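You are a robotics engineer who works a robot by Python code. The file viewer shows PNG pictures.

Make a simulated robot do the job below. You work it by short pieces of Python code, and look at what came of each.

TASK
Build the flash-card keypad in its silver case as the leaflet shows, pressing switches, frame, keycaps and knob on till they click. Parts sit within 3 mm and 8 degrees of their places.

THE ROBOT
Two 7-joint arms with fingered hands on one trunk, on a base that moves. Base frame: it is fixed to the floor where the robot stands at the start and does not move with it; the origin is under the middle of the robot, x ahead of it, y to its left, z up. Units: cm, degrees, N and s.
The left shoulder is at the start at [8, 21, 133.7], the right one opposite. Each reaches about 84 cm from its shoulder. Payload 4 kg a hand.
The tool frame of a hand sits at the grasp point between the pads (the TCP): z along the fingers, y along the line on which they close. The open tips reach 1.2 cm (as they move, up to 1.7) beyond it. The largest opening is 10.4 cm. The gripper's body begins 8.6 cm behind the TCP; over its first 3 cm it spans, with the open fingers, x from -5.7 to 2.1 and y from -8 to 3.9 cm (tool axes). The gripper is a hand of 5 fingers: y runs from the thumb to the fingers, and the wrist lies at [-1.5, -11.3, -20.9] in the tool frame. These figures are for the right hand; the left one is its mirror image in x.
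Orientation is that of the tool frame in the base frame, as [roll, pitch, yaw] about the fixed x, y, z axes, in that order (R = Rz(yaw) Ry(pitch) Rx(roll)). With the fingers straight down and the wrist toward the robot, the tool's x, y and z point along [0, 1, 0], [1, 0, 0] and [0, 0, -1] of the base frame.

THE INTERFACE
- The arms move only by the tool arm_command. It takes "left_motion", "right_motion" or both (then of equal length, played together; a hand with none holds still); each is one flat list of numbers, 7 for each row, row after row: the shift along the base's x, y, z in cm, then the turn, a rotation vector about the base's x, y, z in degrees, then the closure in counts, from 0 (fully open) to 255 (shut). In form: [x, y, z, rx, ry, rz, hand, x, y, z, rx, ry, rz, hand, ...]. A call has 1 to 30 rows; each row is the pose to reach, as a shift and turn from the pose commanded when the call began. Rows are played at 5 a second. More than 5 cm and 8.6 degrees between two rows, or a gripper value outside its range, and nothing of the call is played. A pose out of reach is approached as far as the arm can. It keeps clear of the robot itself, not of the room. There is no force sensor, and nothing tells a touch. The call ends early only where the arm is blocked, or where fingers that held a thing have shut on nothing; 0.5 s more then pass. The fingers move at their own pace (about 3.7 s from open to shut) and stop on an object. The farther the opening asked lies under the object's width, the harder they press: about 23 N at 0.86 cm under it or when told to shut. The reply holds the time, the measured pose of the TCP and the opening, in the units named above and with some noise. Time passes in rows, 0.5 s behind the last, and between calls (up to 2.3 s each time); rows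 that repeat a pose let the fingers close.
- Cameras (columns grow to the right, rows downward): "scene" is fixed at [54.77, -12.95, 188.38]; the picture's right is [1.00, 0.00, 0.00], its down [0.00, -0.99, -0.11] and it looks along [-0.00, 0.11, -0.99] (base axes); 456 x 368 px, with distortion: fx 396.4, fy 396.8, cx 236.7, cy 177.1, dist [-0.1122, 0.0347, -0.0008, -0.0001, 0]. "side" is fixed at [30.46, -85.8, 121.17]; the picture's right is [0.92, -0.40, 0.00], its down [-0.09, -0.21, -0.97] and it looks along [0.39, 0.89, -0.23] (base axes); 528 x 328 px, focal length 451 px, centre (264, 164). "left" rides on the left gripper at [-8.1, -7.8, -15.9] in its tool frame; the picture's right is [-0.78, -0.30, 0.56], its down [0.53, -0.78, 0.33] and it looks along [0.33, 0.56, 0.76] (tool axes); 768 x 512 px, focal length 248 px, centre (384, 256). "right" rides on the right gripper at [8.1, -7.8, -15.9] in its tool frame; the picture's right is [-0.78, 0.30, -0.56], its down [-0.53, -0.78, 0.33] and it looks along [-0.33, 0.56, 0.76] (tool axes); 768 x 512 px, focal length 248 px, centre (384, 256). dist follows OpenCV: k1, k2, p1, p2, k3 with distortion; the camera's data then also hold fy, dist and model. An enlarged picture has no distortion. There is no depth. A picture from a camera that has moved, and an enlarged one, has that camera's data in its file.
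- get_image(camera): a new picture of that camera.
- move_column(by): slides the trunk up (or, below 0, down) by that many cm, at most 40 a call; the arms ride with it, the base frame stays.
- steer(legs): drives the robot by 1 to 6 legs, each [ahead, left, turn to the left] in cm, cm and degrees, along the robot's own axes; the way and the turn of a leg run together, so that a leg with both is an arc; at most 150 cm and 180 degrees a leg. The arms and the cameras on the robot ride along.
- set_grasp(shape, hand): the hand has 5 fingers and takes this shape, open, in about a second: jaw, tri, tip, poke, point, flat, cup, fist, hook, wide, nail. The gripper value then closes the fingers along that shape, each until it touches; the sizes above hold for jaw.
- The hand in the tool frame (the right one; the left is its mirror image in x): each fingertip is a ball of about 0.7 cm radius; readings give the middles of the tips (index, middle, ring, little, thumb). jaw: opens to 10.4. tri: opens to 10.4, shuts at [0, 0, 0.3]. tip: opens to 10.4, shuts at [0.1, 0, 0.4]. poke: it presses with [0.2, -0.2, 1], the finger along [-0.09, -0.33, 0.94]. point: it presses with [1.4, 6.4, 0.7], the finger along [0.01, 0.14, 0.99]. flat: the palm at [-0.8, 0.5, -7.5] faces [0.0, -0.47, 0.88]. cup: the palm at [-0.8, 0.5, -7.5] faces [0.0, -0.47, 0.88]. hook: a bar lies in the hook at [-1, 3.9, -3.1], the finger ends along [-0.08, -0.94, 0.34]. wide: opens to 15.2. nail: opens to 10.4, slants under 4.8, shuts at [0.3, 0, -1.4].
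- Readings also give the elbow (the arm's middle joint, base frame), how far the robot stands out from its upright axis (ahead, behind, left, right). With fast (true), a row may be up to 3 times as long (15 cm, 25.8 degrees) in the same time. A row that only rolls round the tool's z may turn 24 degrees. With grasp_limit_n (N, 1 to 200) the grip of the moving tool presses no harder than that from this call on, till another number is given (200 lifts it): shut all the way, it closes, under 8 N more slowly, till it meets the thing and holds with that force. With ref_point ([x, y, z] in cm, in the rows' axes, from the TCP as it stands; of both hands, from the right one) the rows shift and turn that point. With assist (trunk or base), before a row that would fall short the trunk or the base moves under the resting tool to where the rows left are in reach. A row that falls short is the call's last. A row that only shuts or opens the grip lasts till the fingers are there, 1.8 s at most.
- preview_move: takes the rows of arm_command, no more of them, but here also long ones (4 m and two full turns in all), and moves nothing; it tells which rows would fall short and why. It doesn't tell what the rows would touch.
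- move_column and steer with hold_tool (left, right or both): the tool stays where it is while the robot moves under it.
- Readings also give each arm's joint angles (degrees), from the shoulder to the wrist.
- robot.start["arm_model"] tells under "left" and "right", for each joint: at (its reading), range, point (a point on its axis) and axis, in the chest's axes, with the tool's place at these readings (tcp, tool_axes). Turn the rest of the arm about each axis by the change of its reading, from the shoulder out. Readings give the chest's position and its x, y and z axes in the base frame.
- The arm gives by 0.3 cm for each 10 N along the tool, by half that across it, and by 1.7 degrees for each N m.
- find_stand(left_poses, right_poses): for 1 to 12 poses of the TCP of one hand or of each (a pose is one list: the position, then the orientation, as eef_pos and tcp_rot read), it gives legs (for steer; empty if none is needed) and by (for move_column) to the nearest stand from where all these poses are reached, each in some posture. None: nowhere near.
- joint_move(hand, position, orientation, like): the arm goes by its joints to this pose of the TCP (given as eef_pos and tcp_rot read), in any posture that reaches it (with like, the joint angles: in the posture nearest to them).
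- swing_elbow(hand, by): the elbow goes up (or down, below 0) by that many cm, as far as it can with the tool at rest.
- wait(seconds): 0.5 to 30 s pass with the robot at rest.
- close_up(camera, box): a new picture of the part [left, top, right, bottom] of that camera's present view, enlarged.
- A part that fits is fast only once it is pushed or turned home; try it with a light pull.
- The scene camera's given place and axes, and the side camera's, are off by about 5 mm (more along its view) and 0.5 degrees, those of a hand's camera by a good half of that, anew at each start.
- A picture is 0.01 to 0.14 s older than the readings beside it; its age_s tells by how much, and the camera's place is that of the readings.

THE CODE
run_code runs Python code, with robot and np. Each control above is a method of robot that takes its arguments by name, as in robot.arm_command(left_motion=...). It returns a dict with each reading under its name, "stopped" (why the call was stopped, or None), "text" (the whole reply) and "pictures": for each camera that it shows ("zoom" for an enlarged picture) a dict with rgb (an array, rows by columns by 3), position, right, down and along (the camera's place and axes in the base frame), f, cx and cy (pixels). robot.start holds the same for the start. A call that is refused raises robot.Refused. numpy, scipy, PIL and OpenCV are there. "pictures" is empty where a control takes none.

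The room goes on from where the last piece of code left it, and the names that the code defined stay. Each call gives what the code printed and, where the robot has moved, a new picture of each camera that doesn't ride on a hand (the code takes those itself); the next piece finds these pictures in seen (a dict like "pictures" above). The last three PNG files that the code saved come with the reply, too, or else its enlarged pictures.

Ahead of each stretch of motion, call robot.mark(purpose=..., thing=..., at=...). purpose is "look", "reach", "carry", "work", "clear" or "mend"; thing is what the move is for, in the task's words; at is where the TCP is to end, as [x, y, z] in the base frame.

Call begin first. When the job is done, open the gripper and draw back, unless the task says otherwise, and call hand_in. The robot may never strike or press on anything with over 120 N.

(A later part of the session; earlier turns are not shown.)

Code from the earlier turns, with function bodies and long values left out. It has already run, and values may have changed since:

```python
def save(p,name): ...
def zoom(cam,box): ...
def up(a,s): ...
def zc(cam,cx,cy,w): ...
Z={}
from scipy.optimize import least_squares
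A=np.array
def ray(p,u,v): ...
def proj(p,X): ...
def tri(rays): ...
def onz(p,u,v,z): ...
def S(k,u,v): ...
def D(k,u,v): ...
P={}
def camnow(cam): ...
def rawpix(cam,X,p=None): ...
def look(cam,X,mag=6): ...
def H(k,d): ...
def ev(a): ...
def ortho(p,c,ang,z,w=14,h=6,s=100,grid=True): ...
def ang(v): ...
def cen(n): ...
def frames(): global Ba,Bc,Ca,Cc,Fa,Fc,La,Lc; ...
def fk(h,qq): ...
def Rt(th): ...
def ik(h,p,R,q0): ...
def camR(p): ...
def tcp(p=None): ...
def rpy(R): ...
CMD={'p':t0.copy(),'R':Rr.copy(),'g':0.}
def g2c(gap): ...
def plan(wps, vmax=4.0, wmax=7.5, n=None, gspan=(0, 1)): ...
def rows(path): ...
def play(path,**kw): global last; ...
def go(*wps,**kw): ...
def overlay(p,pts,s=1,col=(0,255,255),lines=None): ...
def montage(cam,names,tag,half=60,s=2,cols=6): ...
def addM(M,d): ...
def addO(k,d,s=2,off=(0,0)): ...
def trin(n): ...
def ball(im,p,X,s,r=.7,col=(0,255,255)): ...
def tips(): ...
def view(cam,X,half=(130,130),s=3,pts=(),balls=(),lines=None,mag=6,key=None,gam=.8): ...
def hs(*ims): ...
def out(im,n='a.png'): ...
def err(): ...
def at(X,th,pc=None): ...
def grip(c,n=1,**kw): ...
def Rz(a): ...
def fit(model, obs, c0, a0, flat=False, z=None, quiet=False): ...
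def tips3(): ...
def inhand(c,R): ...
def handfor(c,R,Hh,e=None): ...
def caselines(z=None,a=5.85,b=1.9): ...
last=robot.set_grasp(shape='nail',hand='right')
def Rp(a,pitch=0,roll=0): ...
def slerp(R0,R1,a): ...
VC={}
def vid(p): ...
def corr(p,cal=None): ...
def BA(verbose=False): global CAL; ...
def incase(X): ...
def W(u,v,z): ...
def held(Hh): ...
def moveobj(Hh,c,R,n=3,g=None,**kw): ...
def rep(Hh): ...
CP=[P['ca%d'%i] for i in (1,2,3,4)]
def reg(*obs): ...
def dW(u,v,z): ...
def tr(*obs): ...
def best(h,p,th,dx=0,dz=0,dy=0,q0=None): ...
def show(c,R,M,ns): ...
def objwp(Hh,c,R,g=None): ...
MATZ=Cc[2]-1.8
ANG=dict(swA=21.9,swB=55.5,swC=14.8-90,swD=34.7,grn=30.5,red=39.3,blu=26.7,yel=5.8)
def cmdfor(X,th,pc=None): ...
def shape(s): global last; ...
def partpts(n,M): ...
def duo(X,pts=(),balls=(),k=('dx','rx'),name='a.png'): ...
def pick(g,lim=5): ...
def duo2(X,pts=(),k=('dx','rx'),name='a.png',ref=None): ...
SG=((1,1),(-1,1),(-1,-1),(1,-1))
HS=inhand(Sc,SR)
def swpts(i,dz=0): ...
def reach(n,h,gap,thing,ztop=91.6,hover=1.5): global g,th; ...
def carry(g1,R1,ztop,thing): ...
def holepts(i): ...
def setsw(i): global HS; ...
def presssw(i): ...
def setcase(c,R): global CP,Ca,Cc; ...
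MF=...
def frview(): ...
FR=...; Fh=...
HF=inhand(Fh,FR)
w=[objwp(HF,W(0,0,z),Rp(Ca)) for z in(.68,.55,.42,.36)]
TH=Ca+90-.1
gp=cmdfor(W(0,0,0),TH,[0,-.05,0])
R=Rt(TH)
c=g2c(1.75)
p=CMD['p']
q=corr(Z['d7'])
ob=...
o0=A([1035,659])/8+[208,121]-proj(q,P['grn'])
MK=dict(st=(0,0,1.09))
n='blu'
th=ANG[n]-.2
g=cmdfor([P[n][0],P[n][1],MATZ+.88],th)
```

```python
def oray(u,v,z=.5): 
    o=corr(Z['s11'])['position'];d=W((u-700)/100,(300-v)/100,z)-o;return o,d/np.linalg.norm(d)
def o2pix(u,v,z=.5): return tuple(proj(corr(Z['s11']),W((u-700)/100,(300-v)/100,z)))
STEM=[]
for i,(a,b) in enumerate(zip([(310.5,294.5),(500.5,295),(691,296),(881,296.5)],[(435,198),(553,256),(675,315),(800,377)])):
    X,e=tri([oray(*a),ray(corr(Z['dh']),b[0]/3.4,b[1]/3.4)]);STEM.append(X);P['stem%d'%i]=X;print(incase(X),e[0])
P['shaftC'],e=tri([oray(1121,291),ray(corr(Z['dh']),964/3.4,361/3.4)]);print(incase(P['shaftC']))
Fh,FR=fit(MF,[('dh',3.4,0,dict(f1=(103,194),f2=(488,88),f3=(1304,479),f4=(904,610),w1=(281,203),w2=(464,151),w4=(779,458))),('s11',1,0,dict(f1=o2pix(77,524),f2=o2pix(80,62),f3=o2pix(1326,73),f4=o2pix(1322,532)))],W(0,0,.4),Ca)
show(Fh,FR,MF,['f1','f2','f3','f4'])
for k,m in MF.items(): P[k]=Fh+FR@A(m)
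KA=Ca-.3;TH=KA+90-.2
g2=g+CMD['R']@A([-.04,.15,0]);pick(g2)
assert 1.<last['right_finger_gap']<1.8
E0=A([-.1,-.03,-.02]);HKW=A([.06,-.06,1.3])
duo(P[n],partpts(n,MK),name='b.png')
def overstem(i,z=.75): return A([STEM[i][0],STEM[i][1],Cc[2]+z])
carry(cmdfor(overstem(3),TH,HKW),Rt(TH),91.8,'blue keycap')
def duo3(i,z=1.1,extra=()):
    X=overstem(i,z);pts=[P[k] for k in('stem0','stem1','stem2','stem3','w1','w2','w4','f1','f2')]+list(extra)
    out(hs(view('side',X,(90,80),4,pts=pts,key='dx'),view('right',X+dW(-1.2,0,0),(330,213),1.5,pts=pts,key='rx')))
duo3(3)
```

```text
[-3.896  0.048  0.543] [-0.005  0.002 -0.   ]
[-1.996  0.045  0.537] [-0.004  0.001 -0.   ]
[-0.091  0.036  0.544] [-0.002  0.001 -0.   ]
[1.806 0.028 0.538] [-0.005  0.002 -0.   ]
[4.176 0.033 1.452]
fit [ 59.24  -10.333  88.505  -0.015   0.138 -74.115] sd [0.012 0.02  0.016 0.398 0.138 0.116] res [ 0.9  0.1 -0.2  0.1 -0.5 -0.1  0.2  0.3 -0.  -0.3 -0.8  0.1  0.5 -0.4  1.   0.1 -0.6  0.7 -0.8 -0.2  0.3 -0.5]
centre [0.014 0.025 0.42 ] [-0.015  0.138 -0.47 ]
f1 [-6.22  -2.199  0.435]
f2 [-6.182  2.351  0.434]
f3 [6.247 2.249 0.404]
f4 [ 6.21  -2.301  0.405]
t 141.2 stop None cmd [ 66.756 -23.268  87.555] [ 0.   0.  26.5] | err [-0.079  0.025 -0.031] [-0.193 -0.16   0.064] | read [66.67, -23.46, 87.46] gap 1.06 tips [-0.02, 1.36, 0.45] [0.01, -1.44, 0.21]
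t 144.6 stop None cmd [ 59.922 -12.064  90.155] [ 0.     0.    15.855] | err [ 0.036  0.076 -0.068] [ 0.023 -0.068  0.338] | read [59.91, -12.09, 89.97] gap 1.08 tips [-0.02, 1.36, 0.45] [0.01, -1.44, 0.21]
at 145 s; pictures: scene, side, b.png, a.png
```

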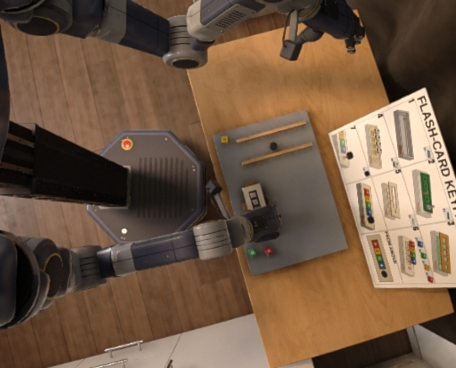

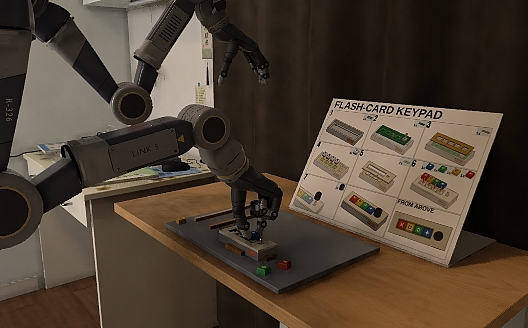

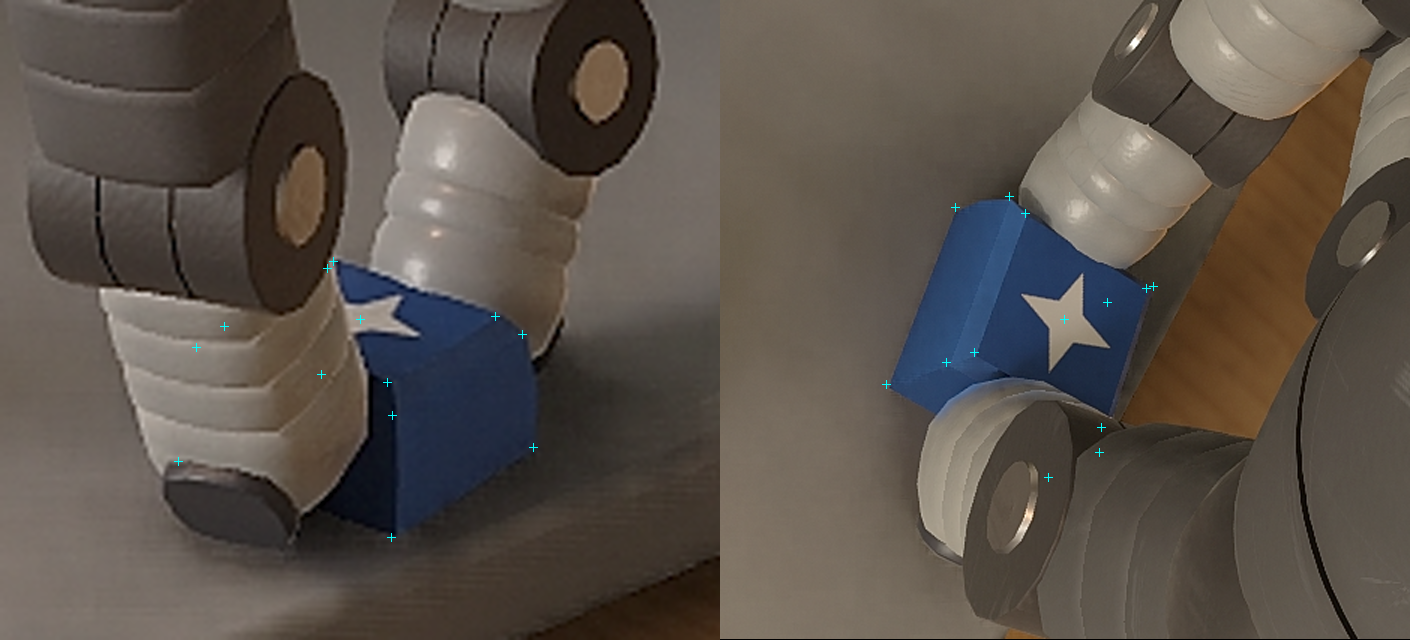

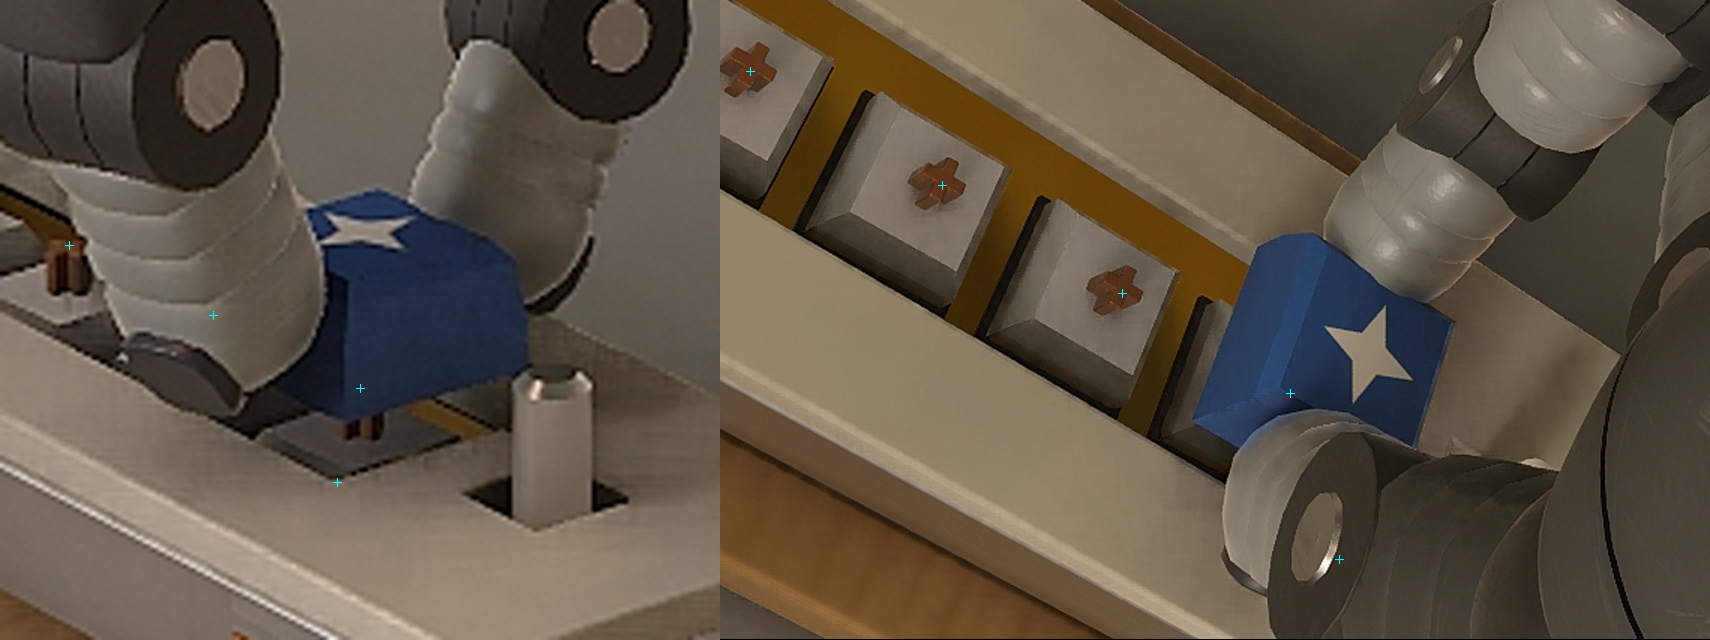

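```python
reg(('rx',1.5,720,dict(stem0=(757,64),stem1=(945,178),stem2=(1123,286))))
Sc,SR=fit(MK,[('dx',4,0,dict(st=(362,231),t1=(381,189),s0=(516,262),b0=(529,366),b3=(343,421),t0=(488,242))),('rx',1.5,720,dict(st=(1370,353),b1=(1258,246),s1=(1313,232),t0=(1457,320),b2=(1191,417)))],overstem(3),Ca)
def setcap(i,zl=.25):
    global HS
    show(Sc,SR,MK,[]);hz=incase(STEM[i]);print(hz);HS=inhand(Sc,SR);print(HS[0])
    assert np.abs(incase(Sc)-hz)[:2].max()<.3
    Rg=slerp(SR,Rp(KA),.8)
    w=[objwp(HS,W(hz[0],hz[1],z),Rg) for z in(.66,.55,.38,zl)];p,R,_=w[-1]
    play(w+[(p,R,255.),(p,R,g2c(2.1)),(p+[0,0,.4],R,g2c(2.1))])
    duo3(i,1.1,[overstem(i,.3)+Rz(KA)@A(m) for m in MK.values()])
setcap(3)
```

```text
reg [-0.014  0.05  -0.058 -0.024 -0.008 -0.025] [-1.1  0.1  0.2  0.2  0.9 -0.1]
fit [ 59.787 -12.038  88.816  -1.386  -0.631 -74.047] sd [0.014 0.015 0.014 0.749 1.001 0.611] res [ 0.9  0.   0.   0.1  0.1 -0.8 -0.1  0.1  0.2 -0.5  0.8 -0.7 -0.3 -0.1  0.8 -0.6  0.3 -0.5 -2.8  1.4  0.6  0.8]
centre [1.803 0.07  0.731] [-1.386 -0.631 -0.402]
[1.806 0.028 0.538]
[-0.002 -0.178  1.271]
t 147.0 stop None cmd [ 59.863 -12.095  90.077] [-1.108 -0.507 15.948] | err [-0.01  -0.016  0.114] [0.103 0.166 0.385] | read [59.85, -12.14, 89.91] gap 2.15 tips [-0.07, 1.87, 0.41] [-0.03, -1.95, 0.32]
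at 147 s; pictures: scene, side, a.png
```

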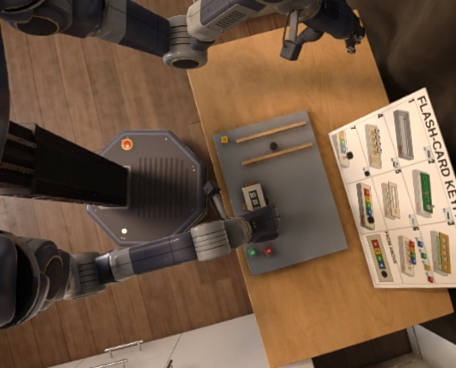

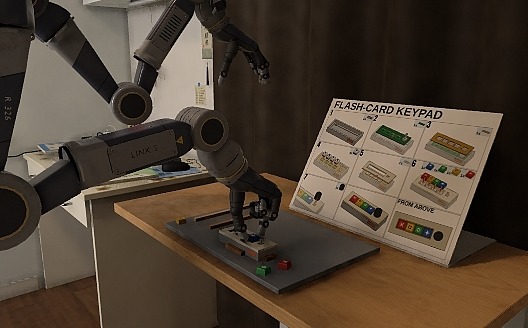

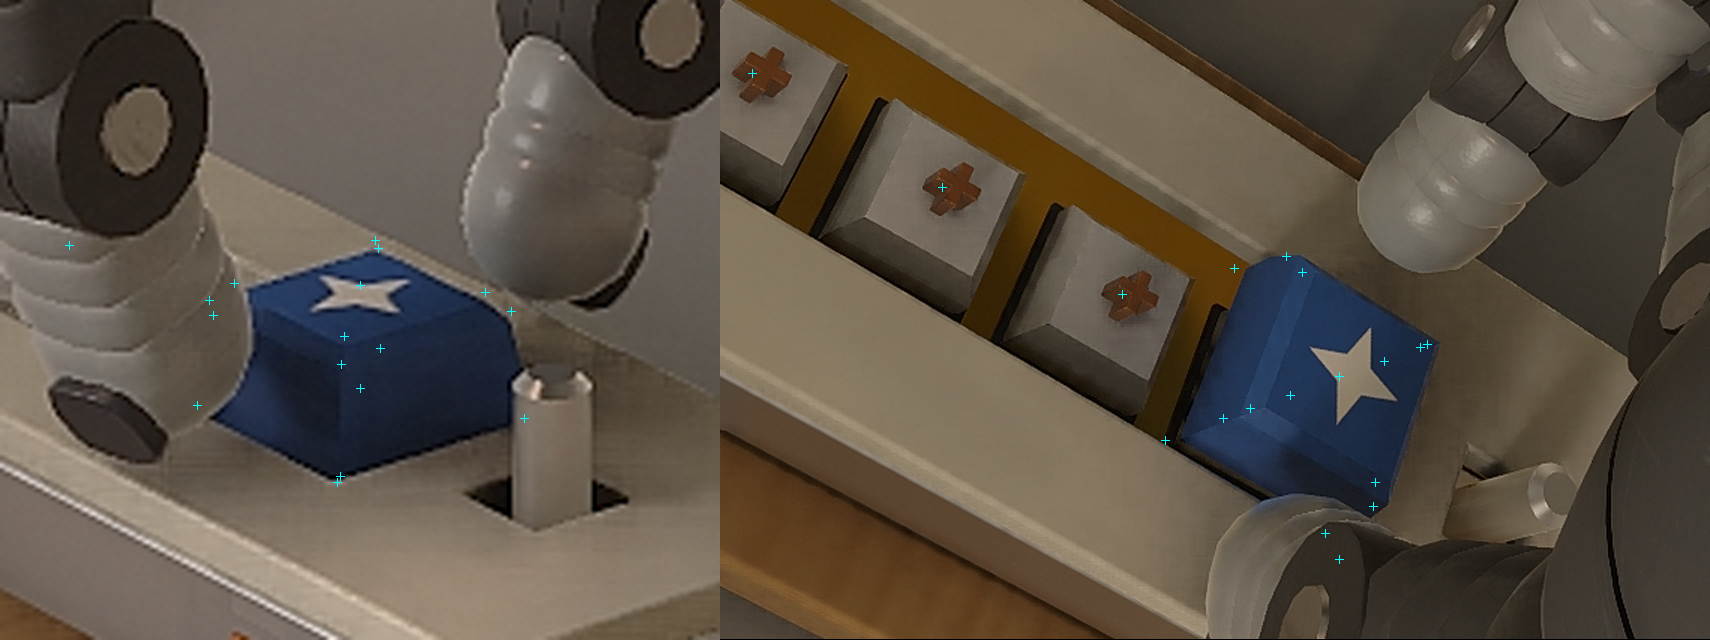

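```python
def capz(i,k,s,u,v): return incase(tri([ray(corr(Z[k]),u/s,v/s),(STEM[i],A([0,0,1.]))])[0])
print('before',capz(3,'dx',4,359,295))
def presscap(i,thing):
    gp=cmdfor(STEM[i],TH,[.02,0,0]);gp[2]=90.9;gp[0]-=.05
    robot.mark(purpose='work',thing=thing,at=[gp[0],gp[1],89.7])
    R=Rt(TH);c=g2c(.2)
    play([(gp,R,g2c(1.9)),(gp,R,c)]+[(gp-[0,0,d],R,c) for d in(.35,.65,.95,1.2,1.2)],grasp_limit_n=25)
    return view('side',overstem(i,1.1),(90,80),4,pts=[overstem(i,1.31)])
im=presscap(3,'blue keycap')
n='grn';reach(n,.9,2.5,'green keycap',ztop=91.7,hover=1.4)
out(hs(im,view('side',overstem(3,1.1),(90,80),4,pts=[overstem(3,1.31)]+STEM,key='dh')),'b.png')
duo(P[n],partpts(n,MK),tips())
```

```text
before [1.803 0.025 1.313]
t 149.7 stop None cmd [ 59.804 -12.041  89.7  ] [ 0.     0.    15.855] | err [-0.108  0.449  0.492] [-0.263 -0.384  0.507] | read [59.73, -11.85, 90.21] gap 0.03 tips [0.19, 0.04, 0.28] [-0.41, -0.58, 0.22]
t 151.8 stop None cmd [ 58.201 -21.06   89.015] [ 0.   0.  30.3] | err [-0.109 -0.15  -0.089] [ 0.246 -0.001  0.177] | read [57.92, -21.33, 88.78] gap 2.32 tips [-0.02, 1.9, 0.35] [-0.01, -2.05, 0.29]
at 152 s; pictures: scene, side, b.png, a.png
```

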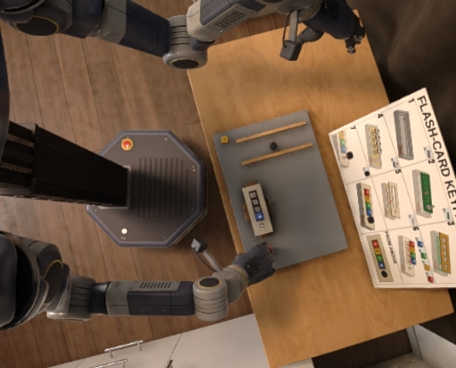

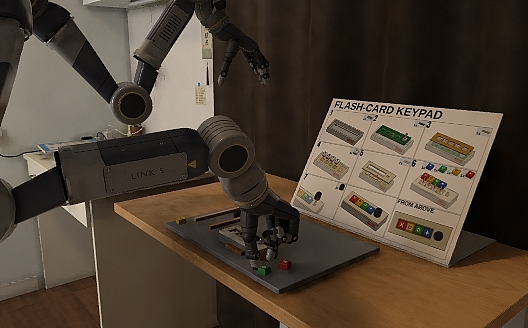

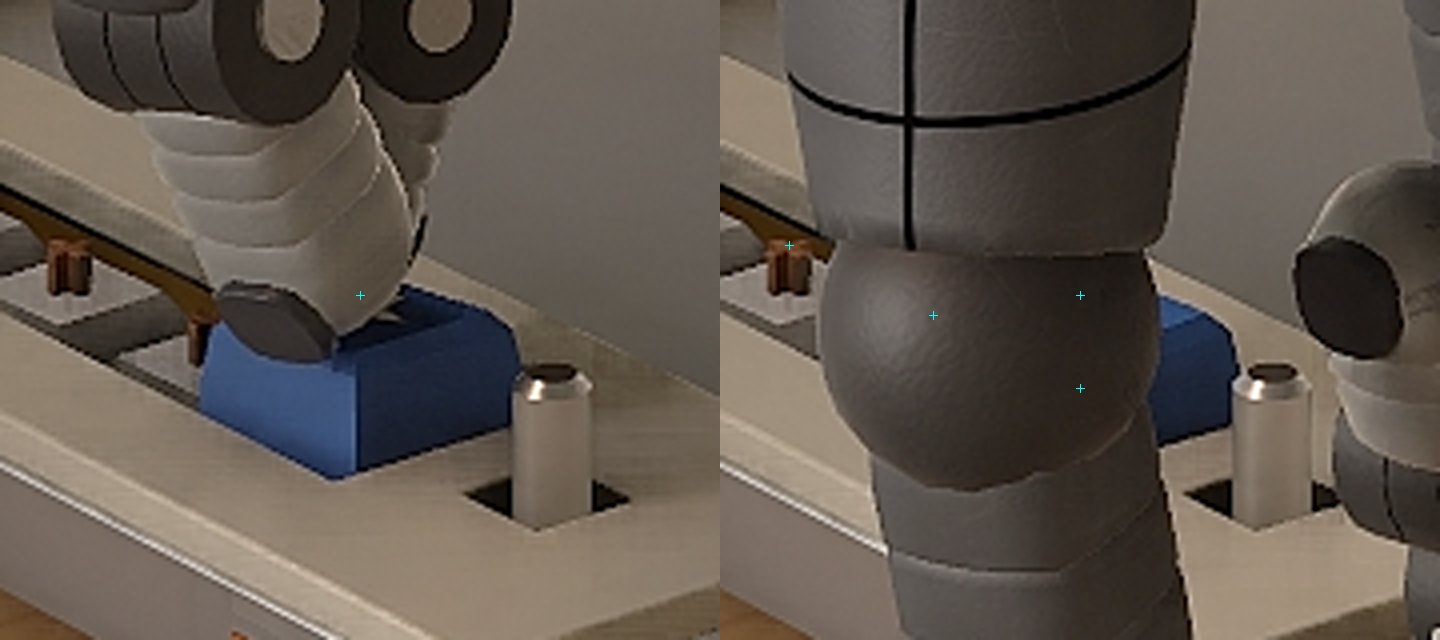

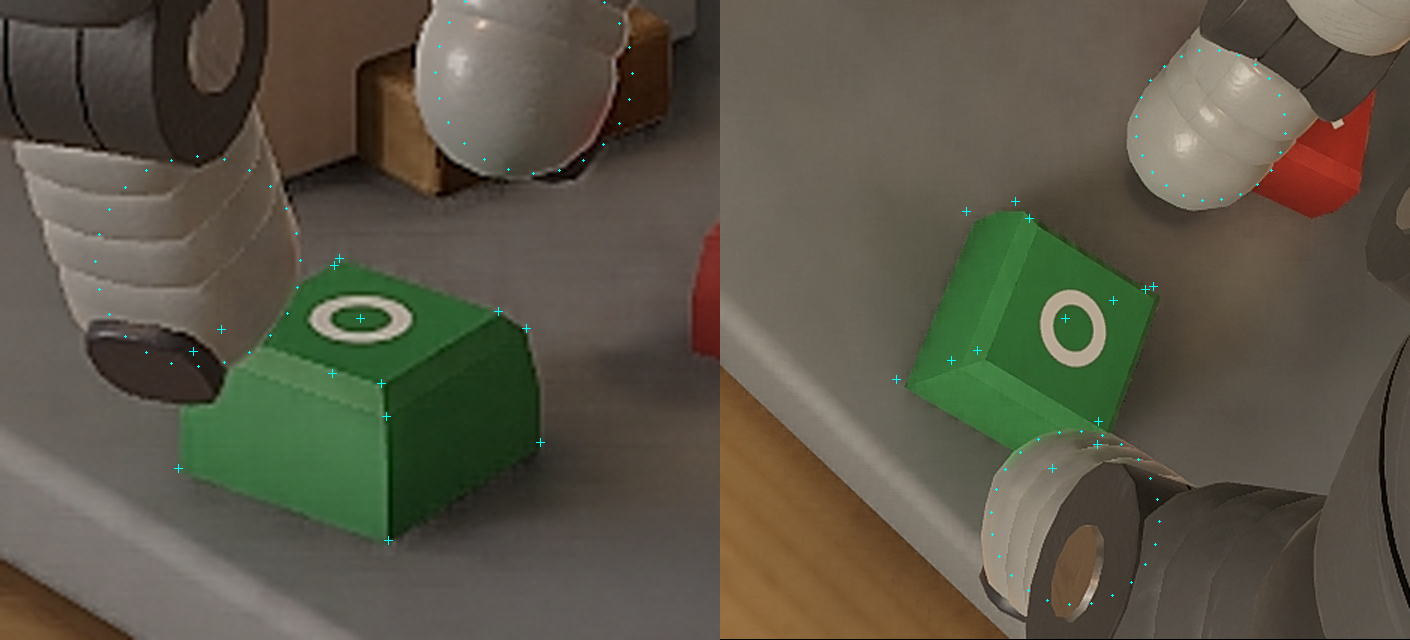

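```python
Z['s12']=look('scene',Cc);out(ortho(Z['s12'],W(1.8,0,0),KA,Cc[2]+1.0,7,5,150),'b.png')
out(view('right',overstem(3,1),(300,220),2,pts=STEM+[overstem(3,.14)+Rz(KA)@A(m) for m in MK.values()],key='ry'))
```

```text
at 152 s; pictures: b.png, a.png
```

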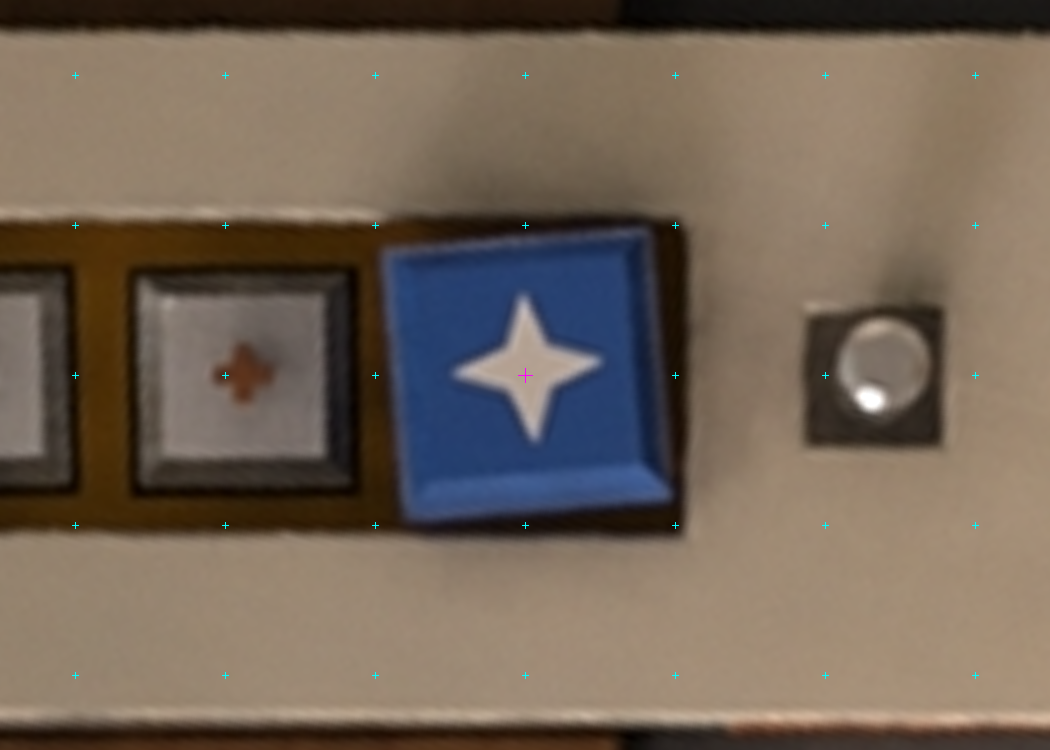

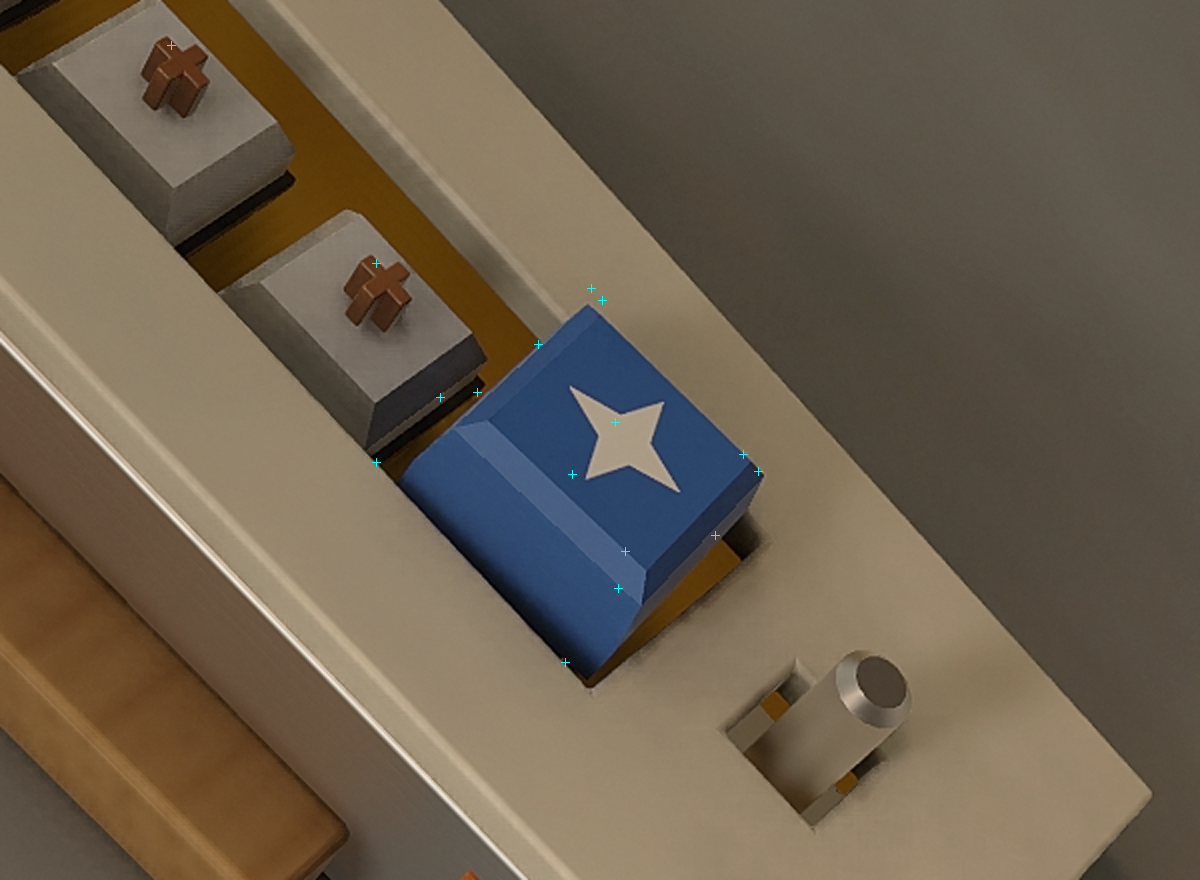

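```python
pick(g+[0,0,.04])
assert .9<last['right_finger_gap']<1.8
E0=A([-.05,-.03,-.02]);HKW=A([.06,-.06,1.3])
carry(cmdfor(overstem(2,.8)+dW(-.15,0,0),TH+1,HKW),Rt(TH+1),91.8,'green keycap')
duo3(2)
```

```text
t 154.1 stop None cmd [ 58.201 -21.06   87.655] [ 0.   0.  30.3] | err [-0.04  -0.158 -0.001] [0.158 0.042 0.229] | read [58.06, -21.23, 87.54] gap 1.23 tips [0.06, 1.21, 0.42] [0.04, -1.43, 0.27]
t 157.1 stop None cmd [ 59.304 -10.096  90.205] [ 0.     0.    16.855] | err [ 0.122 -0.119  0.004] [ 0.082 -0.07   0.31 ] | read [59.21, -10.31, 90.09] gap 1.24 tips [0.06, 1.21, 0.42] [0.04, -1.43, 0.27]
at 157 s; pictures: scene, side, a.png
```

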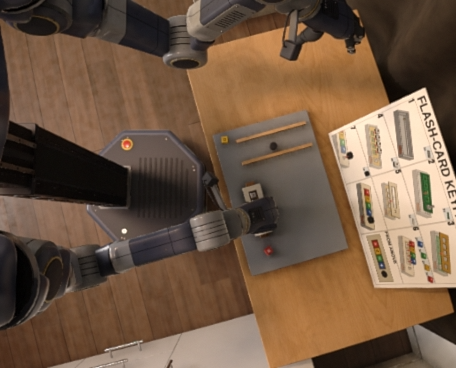

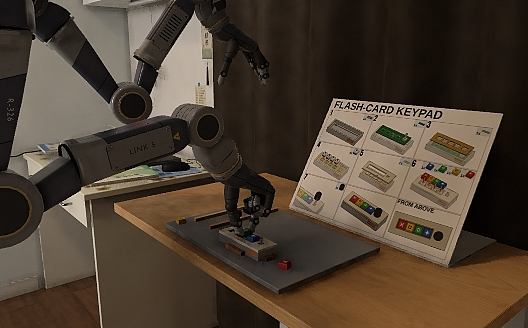

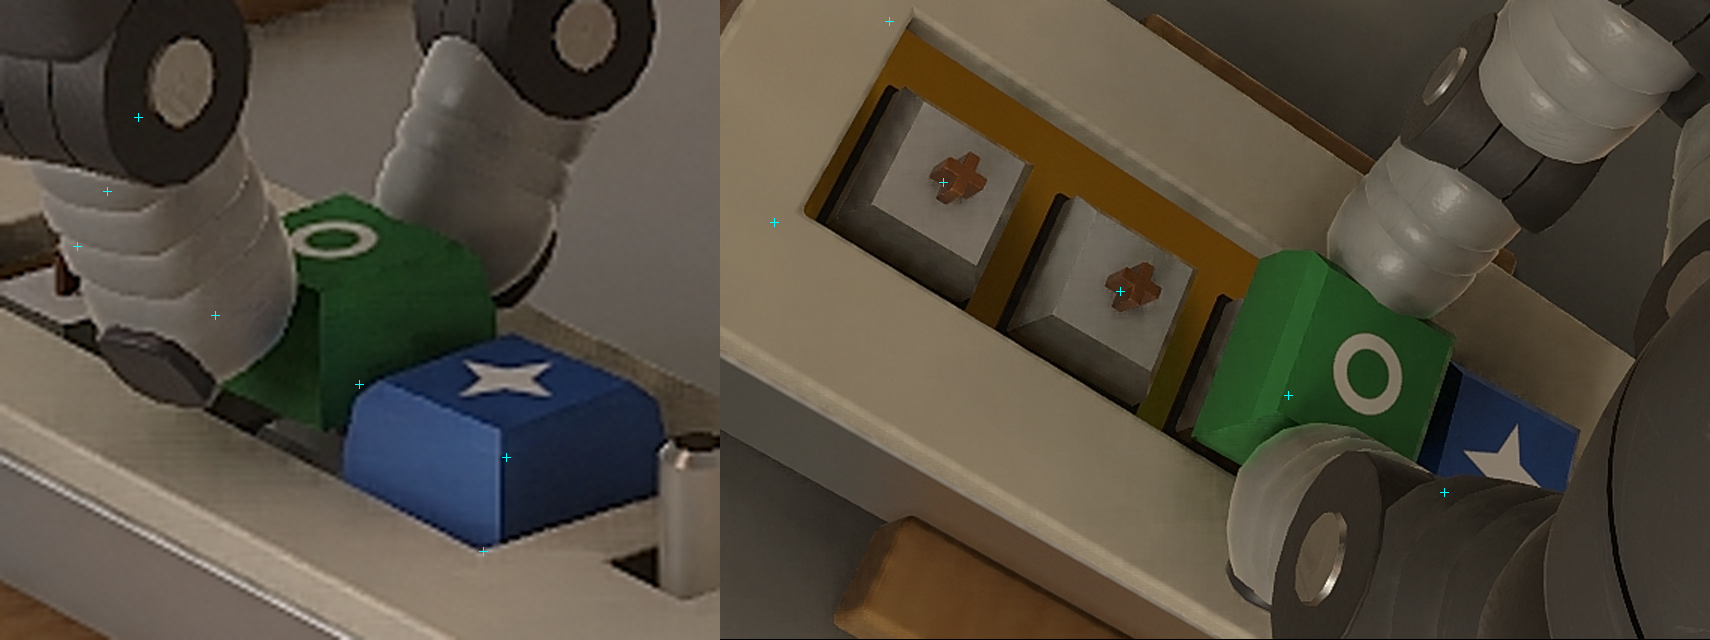

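```python
print('blue top',capz(3,'dx',4,507,379))
reg(('rx',1.5,720,dict(stem0=(967,173),stem1=(1141,283),w1=(796,209),w2=(914,7))))
Sc,SR=fit(MK,[('dx',4,0,dict(st=(332,240),t1=(346,194),s0=(483,263),b3=(322,433),t0=(456,245),t3=(321,291))),('rx',1.5,720,dict(st=(1367,374),b1=(1259,261),s1=(1312,249),t0=(1455,336),b2=(1193,437)))],overstem(2),Ca)
KA0=KA;KA=KA0+1.2;setcap(2,.22);KA=KA0
```

```text
blue top [1.808 0.031 1.19 ]
reg [-0.158  0.085 -0.006 -0.032 -0.092 -0.047] [-0.6 -1.   0.5 -0.9  0.6  0.8 -1.1  1.3]
fit [ 59.057 -10.201  88.769   1.293  -0.459 -71.375] sd [0.016 0.016 0.014 0.78  1.044 0.587] res [ 0.5  0.2 -0.1  0.6  0.2 -0.5  0.2 -1.   0.6 -0.5  0.4 -0.1  0.6 -0.5  0.3 -1.1  0.2  0.2 -1.5  1.3 -0.7  0.8]
centre [-0.164 -0.114  0.684] [ 1.293 -0.459  2.27 ]
[-0.091  0.036  0.544]
[ 0.12  -0.346  1.44 ]
t 159.6 stop None cmd [ 59.496 -10.132  90.134] [ 1.044 -0.337 15.752] | err [-0.009 -0.136 -0.091] [ 0.043 -0.107  0.378] | read [59.33, -10.37, 89.98] gap 2.23 tips [0.08, 1.86, 0.41] [-0.04, -1.87, 0.24]
at 160 s; pictures: scene, side, a.png
```

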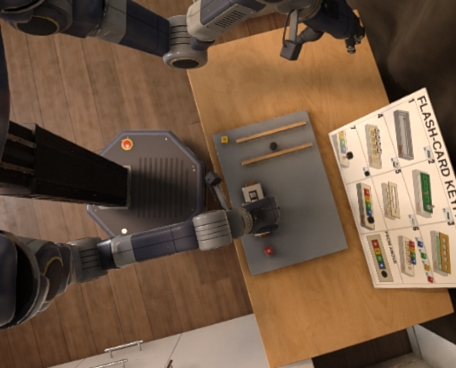

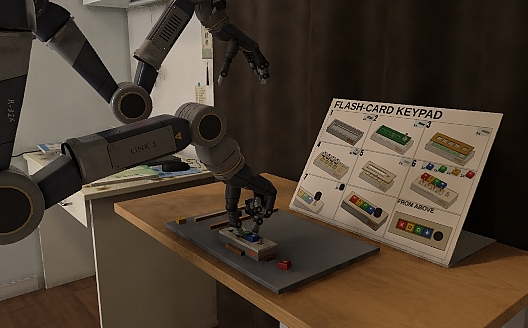

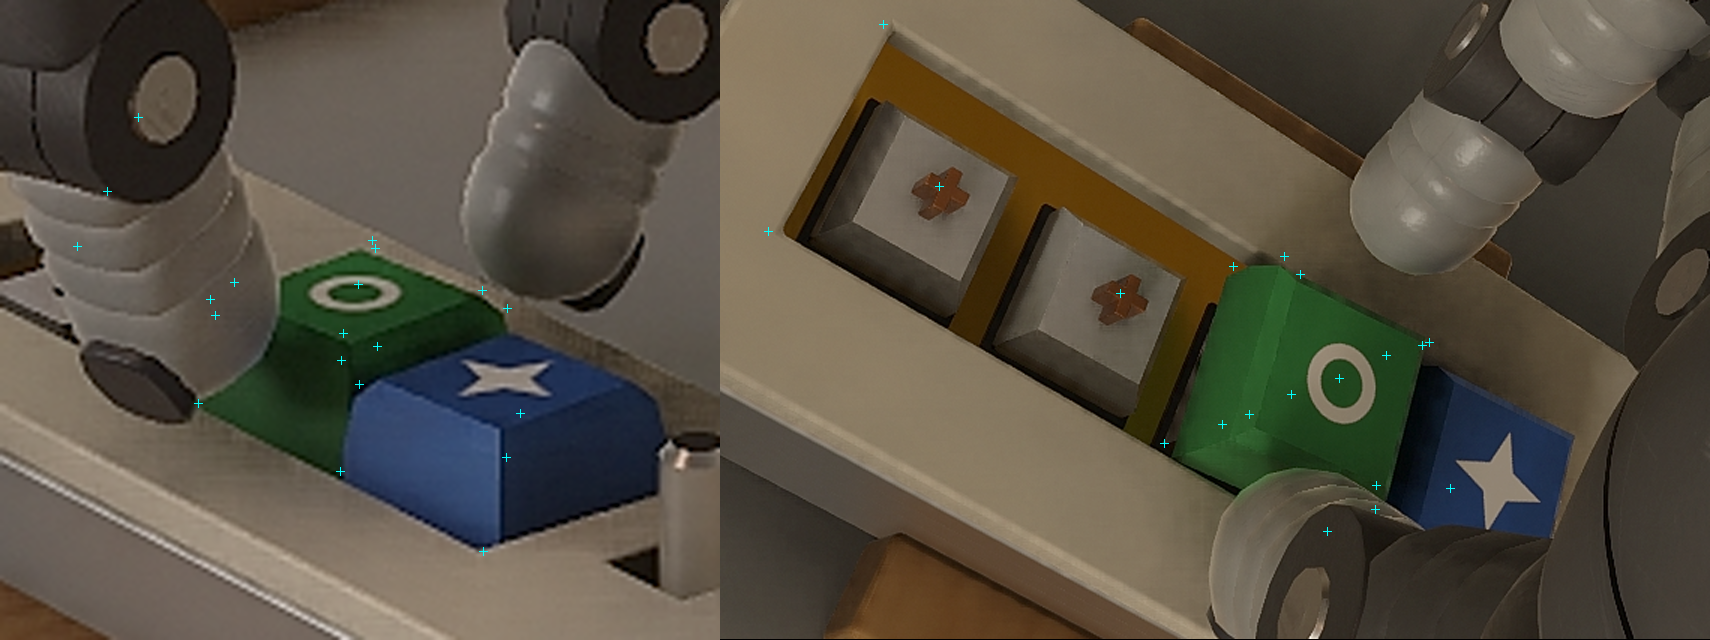

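```python
print('before',capz(2,'dx',4,355,294))
def presscap(i,thing,tw=0):
    gp=cmdfor(STEM[i],TH,[.0,-.03,0]);gp[2]=90.7
    robot.mark(purpose='work',thing=thing,at=[gp[0],gp[1],89.55])
    c=g2c(.7);R=Rt(TH+tw)
    play([(gp,R,g2c(1.9)),(gp,R,c)]+[(gp-[0,0,d],Rt(TH+tw*a),c) for d,a in((.3,1),(.45,.7),(.6,0),(.9,0),(1.15,0),(1.15,0))],grasp_limit_n=25)
    return view('side',overstem(i,1.1),(90,80),4,pts=[overstem(i,1.19)])
im=presscap(2,'green keycap',3.5)
duo3(2,1.1,[overstem(2,.1)+Rz(KA)@A(m) for m in MK.values()])
```

```text
before [-0.099  0.025  1.308]
t 161.9 stop None cmd [ 59.3   -10.192  89.55 ] [ 0.     0.    15.855] | err [-0.019 -0.069  0.326] [-0.338 -0.141  0.161] | read [59.29, -10.3, 89.93] gap 0.73 tips [0.13, 0.96, 0.39] [-0.01, -1.21, 0.29]
at 162 s; pictures: scene, side, a.png
```

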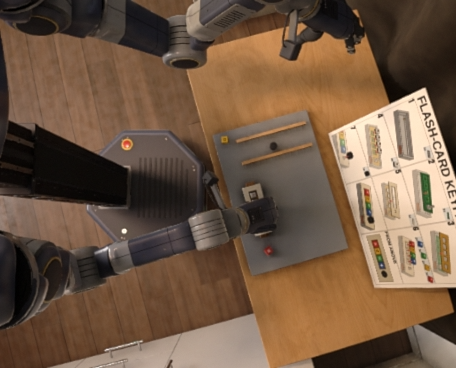

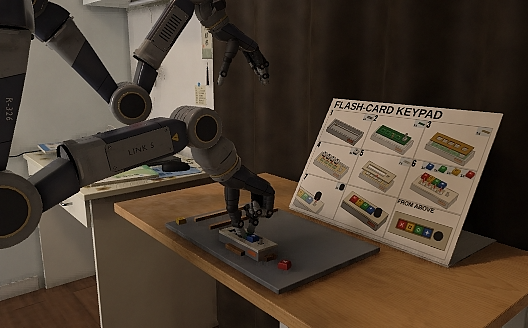

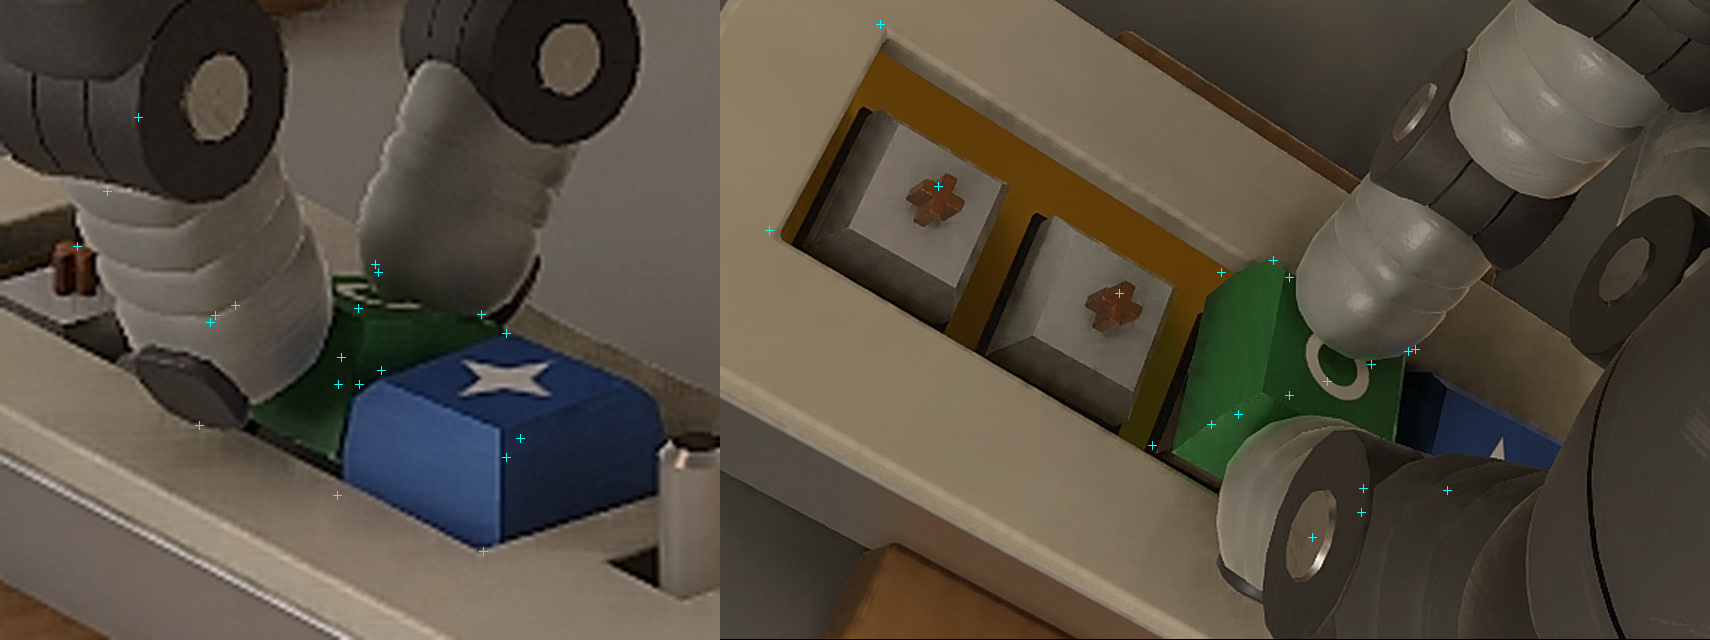

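```python
robot.mark(purpose='mend',thing='green keycap',at=list(CMD['p']+[0,0,.9]))
p=CMD['p'];R=CMD['R']
play([(p+[0,0,.4],R,g2c(.7)),(p+[0,0,.7],R,g2c(1.4)),(p+[0,0,.9],R,g2c(2.2))])
duo3(2,1.1,[overstem(2,.22)+Rz(KA)@A(m) for m in MK.values()])
```

```text
t 163.1 stop None cmd [ 59.3   -10.192  90.45 ] [ 0.     0.    15.855] | err [-0.015 -0.158  0.029] [-0.057  0.08   0.287] | read [59.17, -10.39, 90.33] gap 2.55 tips [-0.05, 1.88, 0.39] [0.04, -1.85, 0.26]
at 163 s; pictures: scene, side, a.png
```

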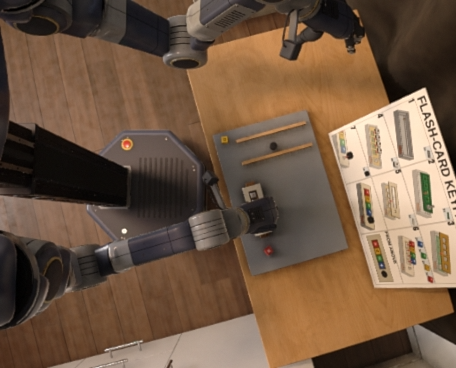

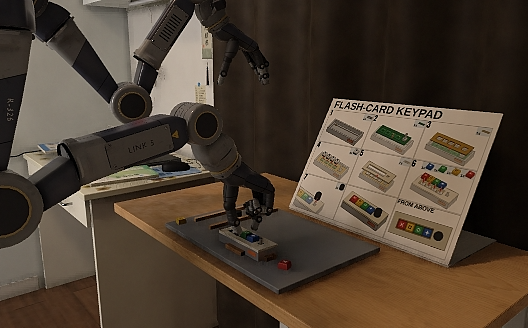

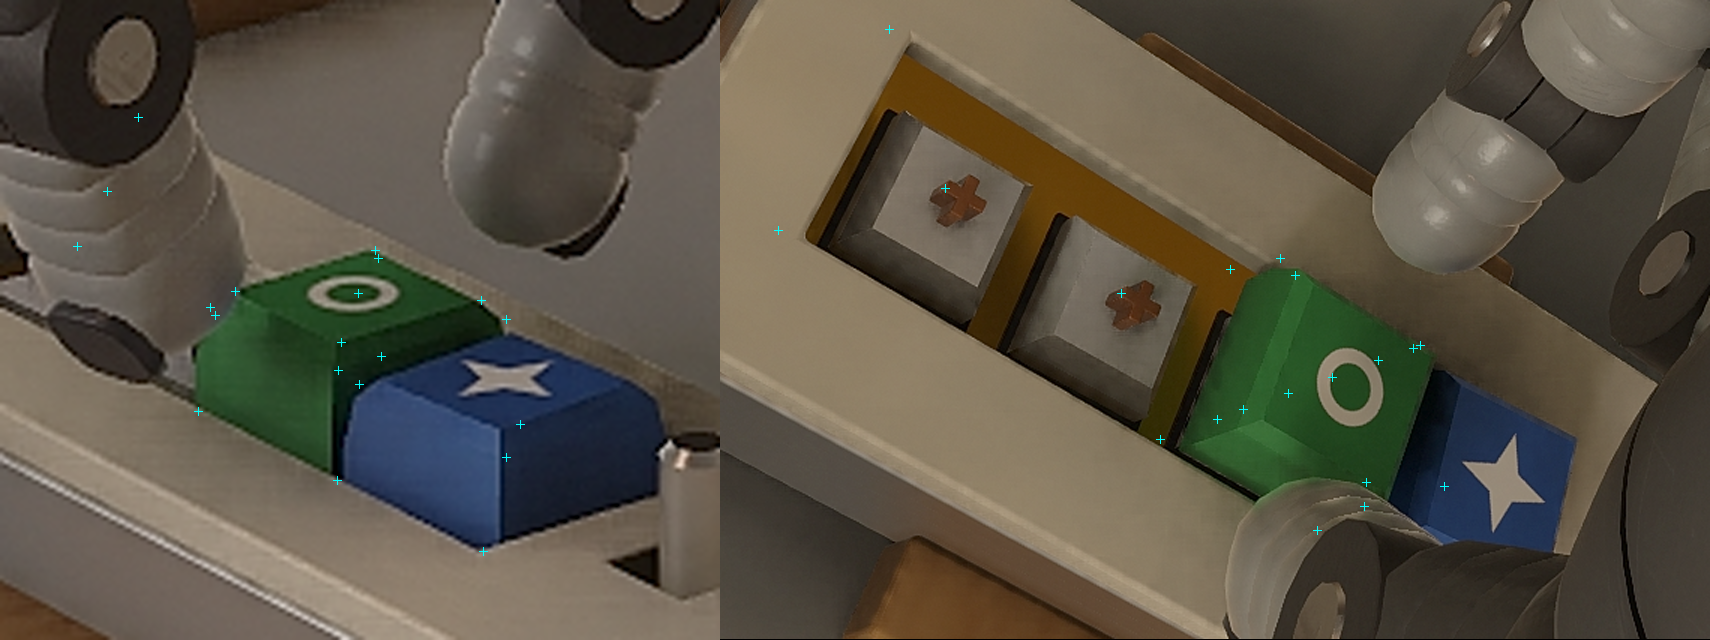

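```python
reg(('rx',1.5,720,dict(stem0=(966,196),stem1=(1141,301),w1=(798,237),w2=(912,32))))
ix=tr(('dx',4,0,(537,155)),('rx',1.5,720,(1448,198)));print('index',incase(ix),incase(STEM[2]))
def ptcp():
    # TCP from the registered hand camera
    p=dict(camnow('right'),cam='right');a=corr(p);v=VC.pop(vid(p));b=corr(p);VC[vid(p)]=v
    t,R=tcp(p);return a['position']+camR(a)@camR(b).T@(t-b['position'])
t=ptcp();print('tcp',incase(t),t-CMD['p'])
def presscap(i,thing,e,X=None,z0=90.75,depth=1.15):
    X=STEM[i] if X is None else X
    gp=X+dW(0,.12,0)-e;gp[2]=z0
    robot.mark(purpose='work',thing=thing,at=[gp[0],gp[1],z0-depth])
    c=247.;R=Rt(TH)
    play([(gp,R,g2c(1.9)),(gp,R,c)]+[(gp-[0,0,d*depth/1.15],R,c) for d in(.3,.5,.7,.95,1.15,1.15)],grasp_limit_n=25)
assert np.abs((t-CMD['p'])[:2]).max()<.3
presscap(2,'green keycap',t-CMD['p'])
duo3(2,1.1,[overstem(2,.1)+Rz(KA)@A(m) for m in MK.values()])
```

```text
reg [-0.151 -0.042  0.014  0.028 -0.087 -0.02 ] [-0.2 -0.9  0.3 -0.7  0.6 -0.  -1.2  1.4]
index [-0.128  1.848  2.004] [-0.091  0.036  0.544]
tcp [-0.12   0.06   2.299] [-0.064 -0.004 -0.066]
t 165.5 stop None cmd [ 59.401 -10.192  89.6  ] [ 0.     0.    15.855] | err [-0.075 -0.008  0.594] [-0.449 -0.127  0.309] | read [59.29, -10.3, 90.07] gap 0.21 tips [0.1, 0.76, 0.44] [0.0, -1.05, 0.33]
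at 166 s; pictures: scene, side, a.png
```

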